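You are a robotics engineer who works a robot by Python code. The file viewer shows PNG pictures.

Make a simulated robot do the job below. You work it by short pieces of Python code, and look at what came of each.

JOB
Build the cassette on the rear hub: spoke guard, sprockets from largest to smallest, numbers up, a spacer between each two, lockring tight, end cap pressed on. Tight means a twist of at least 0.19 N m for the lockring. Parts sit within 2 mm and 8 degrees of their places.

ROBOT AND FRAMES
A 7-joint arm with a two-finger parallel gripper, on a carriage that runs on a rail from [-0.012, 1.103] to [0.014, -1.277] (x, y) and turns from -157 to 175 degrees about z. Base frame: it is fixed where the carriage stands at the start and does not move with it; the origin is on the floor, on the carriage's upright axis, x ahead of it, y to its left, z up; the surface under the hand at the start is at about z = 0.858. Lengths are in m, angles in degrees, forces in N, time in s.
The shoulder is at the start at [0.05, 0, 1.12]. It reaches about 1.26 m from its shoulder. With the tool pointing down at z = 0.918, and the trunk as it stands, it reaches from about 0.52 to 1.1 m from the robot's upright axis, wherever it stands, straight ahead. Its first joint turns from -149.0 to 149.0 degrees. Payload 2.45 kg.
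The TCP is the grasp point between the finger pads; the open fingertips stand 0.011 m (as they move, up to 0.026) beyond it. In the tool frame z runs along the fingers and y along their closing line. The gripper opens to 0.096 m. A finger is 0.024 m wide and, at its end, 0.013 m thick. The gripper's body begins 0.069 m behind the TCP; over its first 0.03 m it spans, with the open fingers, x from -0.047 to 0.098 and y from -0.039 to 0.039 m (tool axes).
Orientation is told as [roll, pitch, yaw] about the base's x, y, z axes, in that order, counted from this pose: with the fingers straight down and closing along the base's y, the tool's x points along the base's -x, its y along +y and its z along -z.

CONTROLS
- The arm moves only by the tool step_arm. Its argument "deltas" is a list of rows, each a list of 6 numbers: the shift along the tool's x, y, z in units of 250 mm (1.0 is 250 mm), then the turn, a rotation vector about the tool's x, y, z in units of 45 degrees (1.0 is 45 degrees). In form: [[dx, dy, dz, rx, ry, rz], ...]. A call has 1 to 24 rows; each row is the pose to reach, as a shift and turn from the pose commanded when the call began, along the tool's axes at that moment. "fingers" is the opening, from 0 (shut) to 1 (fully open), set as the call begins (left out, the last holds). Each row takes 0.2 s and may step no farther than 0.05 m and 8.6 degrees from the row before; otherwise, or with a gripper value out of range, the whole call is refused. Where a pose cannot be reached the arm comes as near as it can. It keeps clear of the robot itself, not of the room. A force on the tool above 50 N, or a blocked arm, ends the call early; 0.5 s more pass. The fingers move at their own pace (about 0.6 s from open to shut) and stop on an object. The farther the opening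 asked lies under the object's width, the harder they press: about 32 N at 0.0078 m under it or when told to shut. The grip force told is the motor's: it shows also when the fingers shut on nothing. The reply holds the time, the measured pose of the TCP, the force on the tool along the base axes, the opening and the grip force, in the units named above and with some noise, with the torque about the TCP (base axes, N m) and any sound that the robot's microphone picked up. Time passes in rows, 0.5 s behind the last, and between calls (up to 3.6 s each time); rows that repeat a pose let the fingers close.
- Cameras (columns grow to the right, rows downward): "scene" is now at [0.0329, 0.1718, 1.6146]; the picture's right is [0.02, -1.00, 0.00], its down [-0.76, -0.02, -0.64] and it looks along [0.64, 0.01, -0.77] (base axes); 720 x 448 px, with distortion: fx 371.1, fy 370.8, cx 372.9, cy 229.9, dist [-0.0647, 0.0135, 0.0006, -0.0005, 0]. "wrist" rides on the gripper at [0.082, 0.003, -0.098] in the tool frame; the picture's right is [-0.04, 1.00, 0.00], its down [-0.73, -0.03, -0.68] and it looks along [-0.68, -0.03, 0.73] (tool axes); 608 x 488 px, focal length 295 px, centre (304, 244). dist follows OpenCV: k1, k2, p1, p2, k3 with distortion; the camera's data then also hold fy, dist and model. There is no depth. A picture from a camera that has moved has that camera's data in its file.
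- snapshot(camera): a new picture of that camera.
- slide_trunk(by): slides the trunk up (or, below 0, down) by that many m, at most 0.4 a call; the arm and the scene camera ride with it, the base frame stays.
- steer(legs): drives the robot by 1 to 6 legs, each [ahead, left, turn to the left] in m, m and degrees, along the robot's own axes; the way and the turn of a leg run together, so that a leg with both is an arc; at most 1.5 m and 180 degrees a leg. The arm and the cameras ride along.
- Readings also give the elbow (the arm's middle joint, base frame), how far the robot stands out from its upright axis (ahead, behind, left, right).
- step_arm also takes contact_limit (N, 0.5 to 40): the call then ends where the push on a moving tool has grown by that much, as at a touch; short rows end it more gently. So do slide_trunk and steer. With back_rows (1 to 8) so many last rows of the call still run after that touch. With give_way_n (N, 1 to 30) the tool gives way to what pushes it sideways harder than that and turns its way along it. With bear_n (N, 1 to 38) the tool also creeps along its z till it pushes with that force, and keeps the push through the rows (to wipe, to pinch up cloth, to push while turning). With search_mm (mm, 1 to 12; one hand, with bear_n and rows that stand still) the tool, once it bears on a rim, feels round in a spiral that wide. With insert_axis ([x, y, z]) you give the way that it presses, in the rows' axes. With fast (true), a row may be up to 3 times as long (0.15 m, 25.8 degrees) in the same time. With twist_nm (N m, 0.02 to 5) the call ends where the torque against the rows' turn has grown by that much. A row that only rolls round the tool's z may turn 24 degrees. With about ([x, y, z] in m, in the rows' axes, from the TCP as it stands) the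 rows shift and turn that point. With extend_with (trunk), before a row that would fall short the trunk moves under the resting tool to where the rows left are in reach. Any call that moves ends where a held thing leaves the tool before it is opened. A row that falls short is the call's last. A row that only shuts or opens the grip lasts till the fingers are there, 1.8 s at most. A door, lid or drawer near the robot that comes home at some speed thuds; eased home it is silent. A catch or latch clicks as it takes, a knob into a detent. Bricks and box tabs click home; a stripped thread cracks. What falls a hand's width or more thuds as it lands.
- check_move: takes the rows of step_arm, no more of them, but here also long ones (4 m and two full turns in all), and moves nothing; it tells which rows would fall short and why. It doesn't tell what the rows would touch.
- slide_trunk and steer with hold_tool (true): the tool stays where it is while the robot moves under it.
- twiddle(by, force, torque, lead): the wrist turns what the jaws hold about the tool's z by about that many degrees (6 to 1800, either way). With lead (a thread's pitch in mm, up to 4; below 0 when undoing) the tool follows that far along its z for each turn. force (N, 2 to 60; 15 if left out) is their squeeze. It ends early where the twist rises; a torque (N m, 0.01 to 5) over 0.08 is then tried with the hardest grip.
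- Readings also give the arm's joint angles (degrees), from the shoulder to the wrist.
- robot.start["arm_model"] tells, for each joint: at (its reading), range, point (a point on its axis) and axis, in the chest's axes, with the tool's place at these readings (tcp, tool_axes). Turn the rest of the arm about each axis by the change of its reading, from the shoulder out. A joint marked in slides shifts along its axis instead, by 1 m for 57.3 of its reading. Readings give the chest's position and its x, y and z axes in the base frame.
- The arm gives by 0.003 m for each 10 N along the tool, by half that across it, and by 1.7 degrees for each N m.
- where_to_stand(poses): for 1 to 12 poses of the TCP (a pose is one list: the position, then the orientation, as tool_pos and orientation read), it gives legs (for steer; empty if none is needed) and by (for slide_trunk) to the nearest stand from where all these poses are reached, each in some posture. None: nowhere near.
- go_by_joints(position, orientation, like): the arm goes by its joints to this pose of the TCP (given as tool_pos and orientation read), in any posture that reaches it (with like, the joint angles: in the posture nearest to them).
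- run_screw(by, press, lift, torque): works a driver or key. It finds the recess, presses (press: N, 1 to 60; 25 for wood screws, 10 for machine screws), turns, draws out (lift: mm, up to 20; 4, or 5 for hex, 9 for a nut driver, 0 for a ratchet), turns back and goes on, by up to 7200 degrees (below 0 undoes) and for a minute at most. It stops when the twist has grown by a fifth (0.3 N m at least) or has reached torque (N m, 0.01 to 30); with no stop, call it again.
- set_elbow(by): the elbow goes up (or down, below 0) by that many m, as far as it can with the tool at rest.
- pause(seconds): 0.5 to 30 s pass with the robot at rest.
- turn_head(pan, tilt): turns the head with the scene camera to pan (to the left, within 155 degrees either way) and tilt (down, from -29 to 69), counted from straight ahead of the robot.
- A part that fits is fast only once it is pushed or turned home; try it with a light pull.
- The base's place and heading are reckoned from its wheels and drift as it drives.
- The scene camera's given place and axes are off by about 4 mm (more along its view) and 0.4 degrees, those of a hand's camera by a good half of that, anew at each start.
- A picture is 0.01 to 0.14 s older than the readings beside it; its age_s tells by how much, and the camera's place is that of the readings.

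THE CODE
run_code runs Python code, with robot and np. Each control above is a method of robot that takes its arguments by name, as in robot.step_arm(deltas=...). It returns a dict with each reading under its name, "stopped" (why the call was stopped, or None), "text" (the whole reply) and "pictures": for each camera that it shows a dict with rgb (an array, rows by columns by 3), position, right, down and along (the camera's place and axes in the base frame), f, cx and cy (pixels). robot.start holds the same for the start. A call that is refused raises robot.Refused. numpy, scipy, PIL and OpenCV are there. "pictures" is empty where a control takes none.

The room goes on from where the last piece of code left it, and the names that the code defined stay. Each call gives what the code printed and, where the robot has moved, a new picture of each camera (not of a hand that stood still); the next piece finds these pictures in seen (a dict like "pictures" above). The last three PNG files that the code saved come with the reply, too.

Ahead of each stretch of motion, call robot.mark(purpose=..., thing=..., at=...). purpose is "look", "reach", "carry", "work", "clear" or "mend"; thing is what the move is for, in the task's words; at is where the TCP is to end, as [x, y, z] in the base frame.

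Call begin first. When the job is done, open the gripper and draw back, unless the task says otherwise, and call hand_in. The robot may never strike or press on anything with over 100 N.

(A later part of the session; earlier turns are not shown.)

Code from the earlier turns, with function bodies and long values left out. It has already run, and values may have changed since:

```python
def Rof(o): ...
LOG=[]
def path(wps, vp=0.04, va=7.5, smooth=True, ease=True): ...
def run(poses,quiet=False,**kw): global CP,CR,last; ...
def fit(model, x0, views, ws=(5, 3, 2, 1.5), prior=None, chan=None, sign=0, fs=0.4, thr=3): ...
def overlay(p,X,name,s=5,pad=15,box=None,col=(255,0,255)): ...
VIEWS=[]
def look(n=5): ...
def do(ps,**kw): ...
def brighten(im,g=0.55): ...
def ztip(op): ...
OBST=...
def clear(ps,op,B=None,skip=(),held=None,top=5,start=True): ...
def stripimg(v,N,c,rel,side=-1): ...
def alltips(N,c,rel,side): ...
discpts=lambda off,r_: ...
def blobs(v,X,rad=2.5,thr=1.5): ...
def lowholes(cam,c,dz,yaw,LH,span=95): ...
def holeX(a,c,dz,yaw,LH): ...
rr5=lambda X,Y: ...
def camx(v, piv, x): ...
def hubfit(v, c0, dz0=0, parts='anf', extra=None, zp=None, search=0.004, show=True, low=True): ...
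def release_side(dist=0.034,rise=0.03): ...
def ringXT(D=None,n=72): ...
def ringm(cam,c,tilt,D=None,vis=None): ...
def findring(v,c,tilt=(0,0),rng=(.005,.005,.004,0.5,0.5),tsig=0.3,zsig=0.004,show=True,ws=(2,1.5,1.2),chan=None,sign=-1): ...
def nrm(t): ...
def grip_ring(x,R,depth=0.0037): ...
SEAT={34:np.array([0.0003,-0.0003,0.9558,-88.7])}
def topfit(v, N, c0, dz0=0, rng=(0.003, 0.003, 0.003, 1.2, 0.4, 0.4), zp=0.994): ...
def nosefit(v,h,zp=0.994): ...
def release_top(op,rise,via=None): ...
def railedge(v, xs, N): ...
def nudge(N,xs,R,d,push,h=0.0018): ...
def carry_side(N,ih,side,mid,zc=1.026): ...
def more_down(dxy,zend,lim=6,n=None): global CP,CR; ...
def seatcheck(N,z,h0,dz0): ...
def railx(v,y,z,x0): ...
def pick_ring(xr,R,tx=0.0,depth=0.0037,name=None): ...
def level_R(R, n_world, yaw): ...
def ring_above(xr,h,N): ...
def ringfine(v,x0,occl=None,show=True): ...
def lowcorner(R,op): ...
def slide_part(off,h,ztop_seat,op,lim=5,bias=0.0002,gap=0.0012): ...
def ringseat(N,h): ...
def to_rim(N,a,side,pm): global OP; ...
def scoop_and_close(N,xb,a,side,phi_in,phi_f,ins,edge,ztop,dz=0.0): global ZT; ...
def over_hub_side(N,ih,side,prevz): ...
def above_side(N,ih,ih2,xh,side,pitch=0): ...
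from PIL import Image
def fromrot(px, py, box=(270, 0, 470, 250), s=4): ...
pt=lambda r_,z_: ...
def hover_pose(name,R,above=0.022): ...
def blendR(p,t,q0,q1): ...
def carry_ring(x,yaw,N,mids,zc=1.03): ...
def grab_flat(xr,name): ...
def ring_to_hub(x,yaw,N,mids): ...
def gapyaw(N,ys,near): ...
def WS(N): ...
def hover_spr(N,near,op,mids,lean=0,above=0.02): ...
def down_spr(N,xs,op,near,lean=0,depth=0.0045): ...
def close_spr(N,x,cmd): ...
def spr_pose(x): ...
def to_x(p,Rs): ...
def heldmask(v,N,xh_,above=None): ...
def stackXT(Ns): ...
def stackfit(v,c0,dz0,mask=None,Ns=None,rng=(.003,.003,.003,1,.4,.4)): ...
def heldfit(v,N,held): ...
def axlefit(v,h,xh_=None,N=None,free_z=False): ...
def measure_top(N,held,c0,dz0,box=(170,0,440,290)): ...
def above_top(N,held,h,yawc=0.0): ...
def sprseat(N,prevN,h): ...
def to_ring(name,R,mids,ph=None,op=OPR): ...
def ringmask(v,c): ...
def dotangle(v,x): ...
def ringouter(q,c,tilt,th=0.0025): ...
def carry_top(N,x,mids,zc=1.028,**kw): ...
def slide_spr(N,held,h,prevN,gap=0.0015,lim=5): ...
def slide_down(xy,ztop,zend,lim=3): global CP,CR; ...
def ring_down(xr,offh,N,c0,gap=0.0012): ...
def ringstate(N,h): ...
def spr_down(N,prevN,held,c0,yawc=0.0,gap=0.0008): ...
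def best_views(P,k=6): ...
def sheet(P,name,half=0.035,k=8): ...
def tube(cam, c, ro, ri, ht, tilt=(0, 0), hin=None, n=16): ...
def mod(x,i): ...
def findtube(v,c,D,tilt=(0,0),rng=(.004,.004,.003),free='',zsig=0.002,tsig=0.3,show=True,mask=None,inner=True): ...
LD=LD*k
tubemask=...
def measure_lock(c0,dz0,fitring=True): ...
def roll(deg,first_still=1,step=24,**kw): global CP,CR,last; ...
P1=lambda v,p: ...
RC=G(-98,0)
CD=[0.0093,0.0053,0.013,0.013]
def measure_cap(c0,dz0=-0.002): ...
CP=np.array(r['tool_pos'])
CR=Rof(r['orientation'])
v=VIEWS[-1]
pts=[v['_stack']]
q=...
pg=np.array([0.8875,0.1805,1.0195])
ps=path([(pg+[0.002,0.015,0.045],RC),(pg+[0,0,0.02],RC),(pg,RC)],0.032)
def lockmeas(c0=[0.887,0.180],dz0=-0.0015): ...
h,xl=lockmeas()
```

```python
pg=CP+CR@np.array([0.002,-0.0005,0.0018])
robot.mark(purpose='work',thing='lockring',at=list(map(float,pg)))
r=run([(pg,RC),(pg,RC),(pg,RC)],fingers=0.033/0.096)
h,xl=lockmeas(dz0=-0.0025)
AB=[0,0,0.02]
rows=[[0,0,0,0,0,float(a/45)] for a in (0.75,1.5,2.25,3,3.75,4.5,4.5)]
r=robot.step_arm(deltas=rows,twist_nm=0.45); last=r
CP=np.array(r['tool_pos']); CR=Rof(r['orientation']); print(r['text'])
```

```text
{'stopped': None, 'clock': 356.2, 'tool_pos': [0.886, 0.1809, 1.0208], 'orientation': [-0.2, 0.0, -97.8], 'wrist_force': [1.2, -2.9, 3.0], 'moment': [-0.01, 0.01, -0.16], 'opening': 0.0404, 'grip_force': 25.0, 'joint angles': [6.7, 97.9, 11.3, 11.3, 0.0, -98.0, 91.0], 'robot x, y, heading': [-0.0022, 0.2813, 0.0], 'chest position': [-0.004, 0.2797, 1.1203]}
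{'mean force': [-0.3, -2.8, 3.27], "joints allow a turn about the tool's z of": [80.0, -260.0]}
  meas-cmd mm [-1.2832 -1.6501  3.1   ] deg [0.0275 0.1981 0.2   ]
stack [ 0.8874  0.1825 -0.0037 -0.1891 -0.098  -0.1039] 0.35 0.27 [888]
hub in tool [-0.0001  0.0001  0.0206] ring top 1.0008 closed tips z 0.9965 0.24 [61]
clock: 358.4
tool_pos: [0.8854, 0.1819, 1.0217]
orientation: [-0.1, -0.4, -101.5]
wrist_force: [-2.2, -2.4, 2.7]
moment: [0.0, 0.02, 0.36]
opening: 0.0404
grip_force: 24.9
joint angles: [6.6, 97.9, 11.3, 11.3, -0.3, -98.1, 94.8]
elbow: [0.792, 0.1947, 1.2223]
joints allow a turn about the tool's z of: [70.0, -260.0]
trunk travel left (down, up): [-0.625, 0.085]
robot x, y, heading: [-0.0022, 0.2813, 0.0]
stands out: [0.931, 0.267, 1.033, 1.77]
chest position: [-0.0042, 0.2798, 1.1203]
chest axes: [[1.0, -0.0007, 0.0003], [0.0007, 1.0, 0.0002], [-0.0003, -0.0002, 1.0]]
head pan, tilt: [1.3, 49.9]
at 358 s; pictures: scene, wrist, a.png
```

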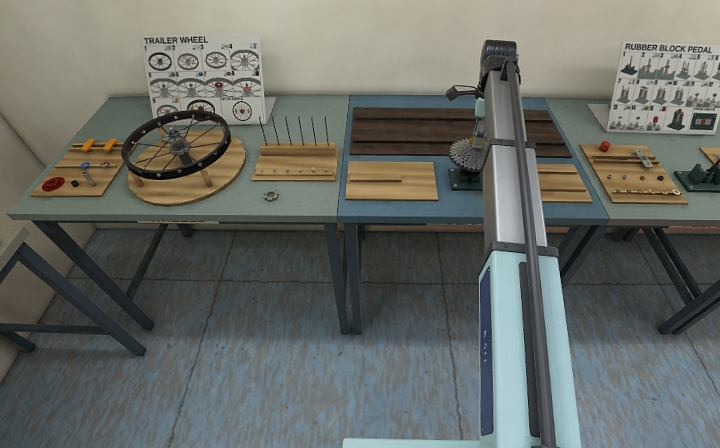

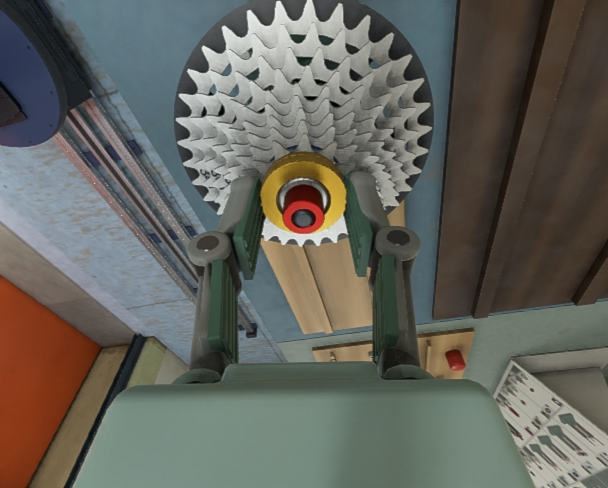

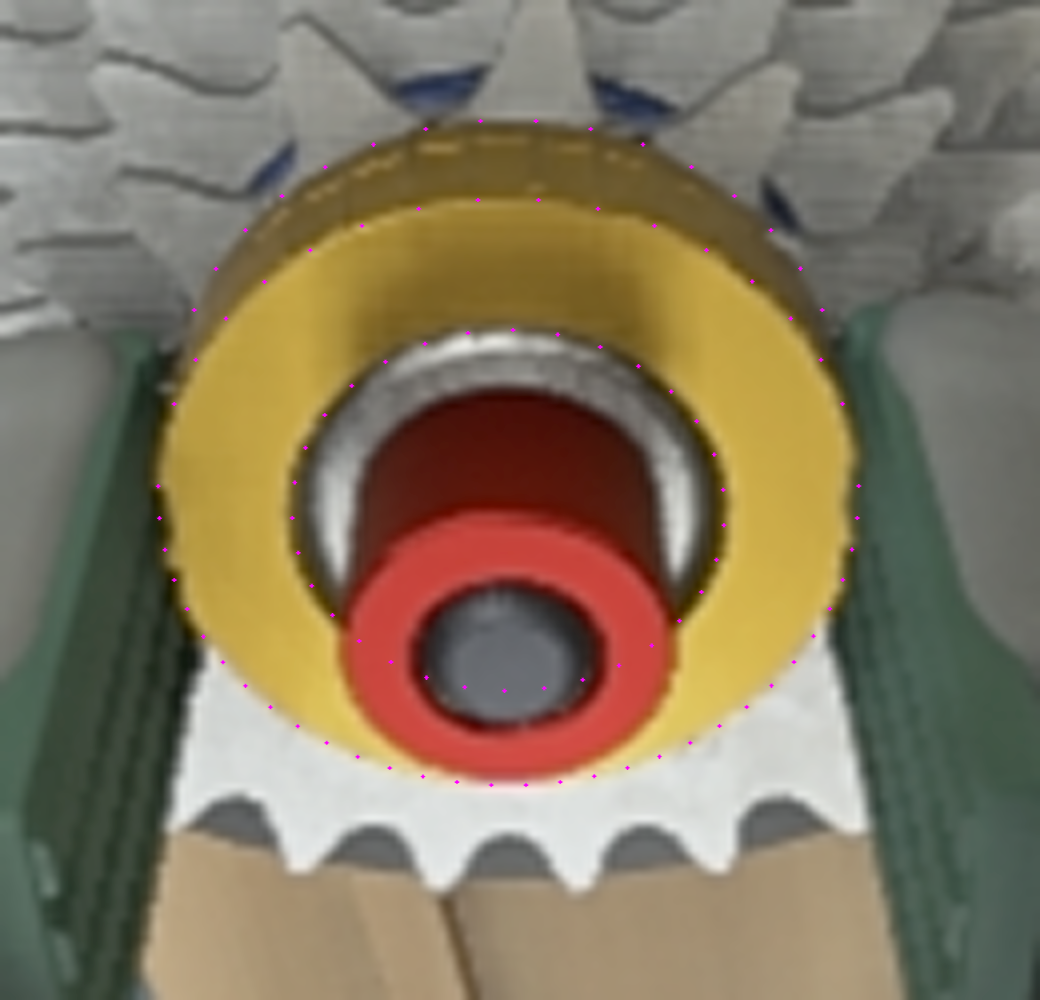

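```python
pe=CP+[0,0,0.10]
robot.mark(purpose='clear',thing='lockring',at=list(map(float,pe)))
ps=[(CP.copy(),CR.copy())]+path([(pe,CR)],0.03)
r=do(ps,fingers=0.07/0.096)
v=look(9); c0=[0.8865,0.181]
h=stackfit(v,c0,-0.001,tubemask(v,np.r_[c0,1.0],LD)|tubemask(v,np.r_[c0,1.013],CD))
for nm,D,z0,mk in (('cap',CD,1.0135,None),('lockring',LD,1.0005,tubemask(v,np.r_[h[:2],1.0135+h[2]],CD))):
    q=dict(v); q.pop('_lin',None)
    if mk is not None: q['mask']=q['mask']|mk
    m=lambda x,_:(q,)+tube(q,x[:3],D[0],D[1],D[2],x[3:5])
    x_,e,n=fit(m,np.r_[h[:2],z0+h[2],0,0],[q],ws=(2,1.5,1.2),prior=lambda x:np.r_[(x[:2]-h[:2])/0.0002,x[3:5]/3]*0.5)
    print(nm,'off-axis mm',(x_[:2]-h[:2])*1000,'top',x_[2]-h[2],'tilt',x_[3:5],round(e,2),n)
Image.fromarray(v['rgb'][0:210,195:415].astype(np.uint8)).resize((1100,1050),Image.LANCZOS).save('a.png')
```

```text
{'stopped': None, 'clock': 360.6, 'tool_pos': [0.8867, 0.1828, 1.1182], 'orientation': [-0.1, -0.1, -102.0], 'wrist_force': [0.0, -0.2, -0.5], 'moment': [0.0, -0.03, -0.02], 'opening': 0.0698, 'grip_force': 0.1, 'joint angles': [6.6, 104.4, 11.8, 11.8, -0.1, -104.5, 95.4], 'robot x, y, heading': [-0.0022, 0.2814, 0.0], 'chest position': [-0.0039, 0.28, 1.1203]}
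{"joints allow a turn about the tool's z of": [70.0, -260.0]}
  meas-cmd mm [ 1.3  0.9 -3.5] deg [ 0.2937 -0.0611 -0.5   ]
stack [ 0.885   0.1791  0.0026 -0.1755 -0.0023  0.5917] 0.45 0.28 [1354]
cap off-axis mm [-0.1909  0.0886] top 1.0135360162902098 tilt [ 0.334  -0.1396] 0.16 [96]
lockring off-axis mm [-0.1562 -0.0039] top 1.0003861459596712 tilt [0.748  0.0679] 0.24 [84]
at 361 s; pictures: scene, wrist, a.png
```

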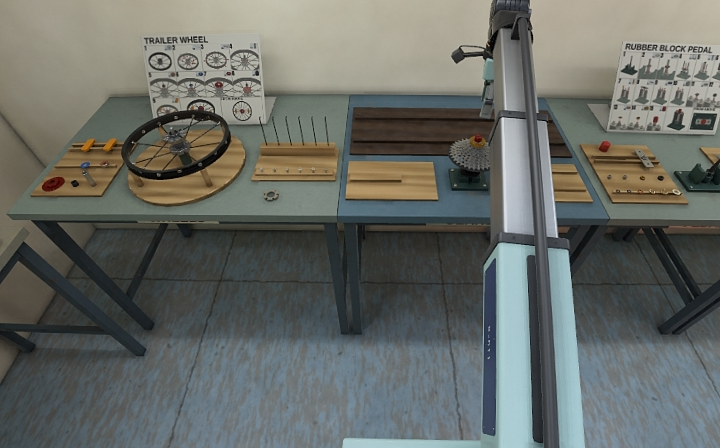

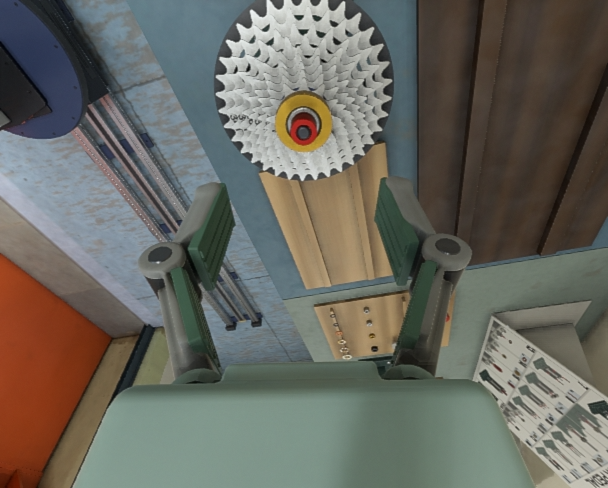

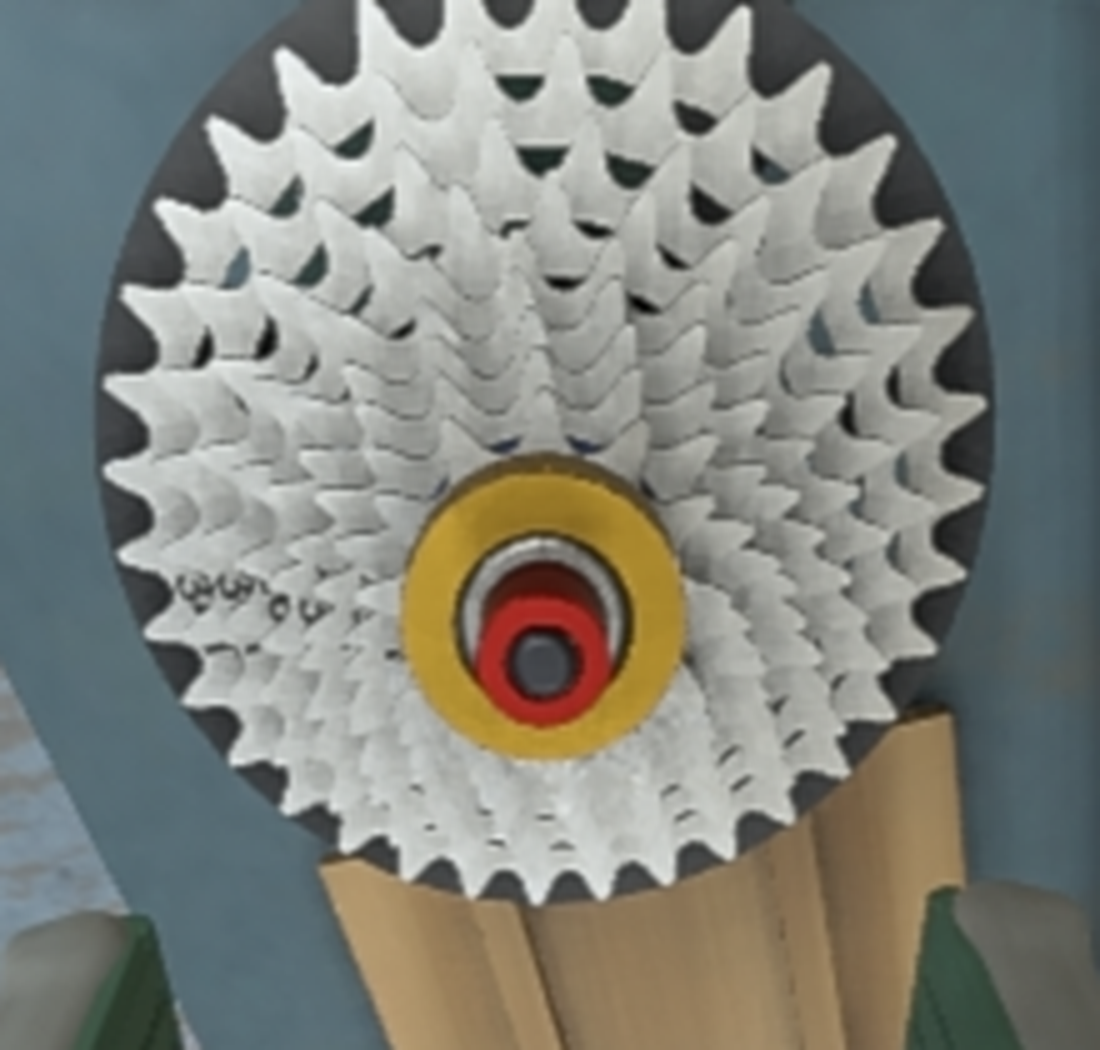

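Request:
hand_in()

```text
Handed in.
```

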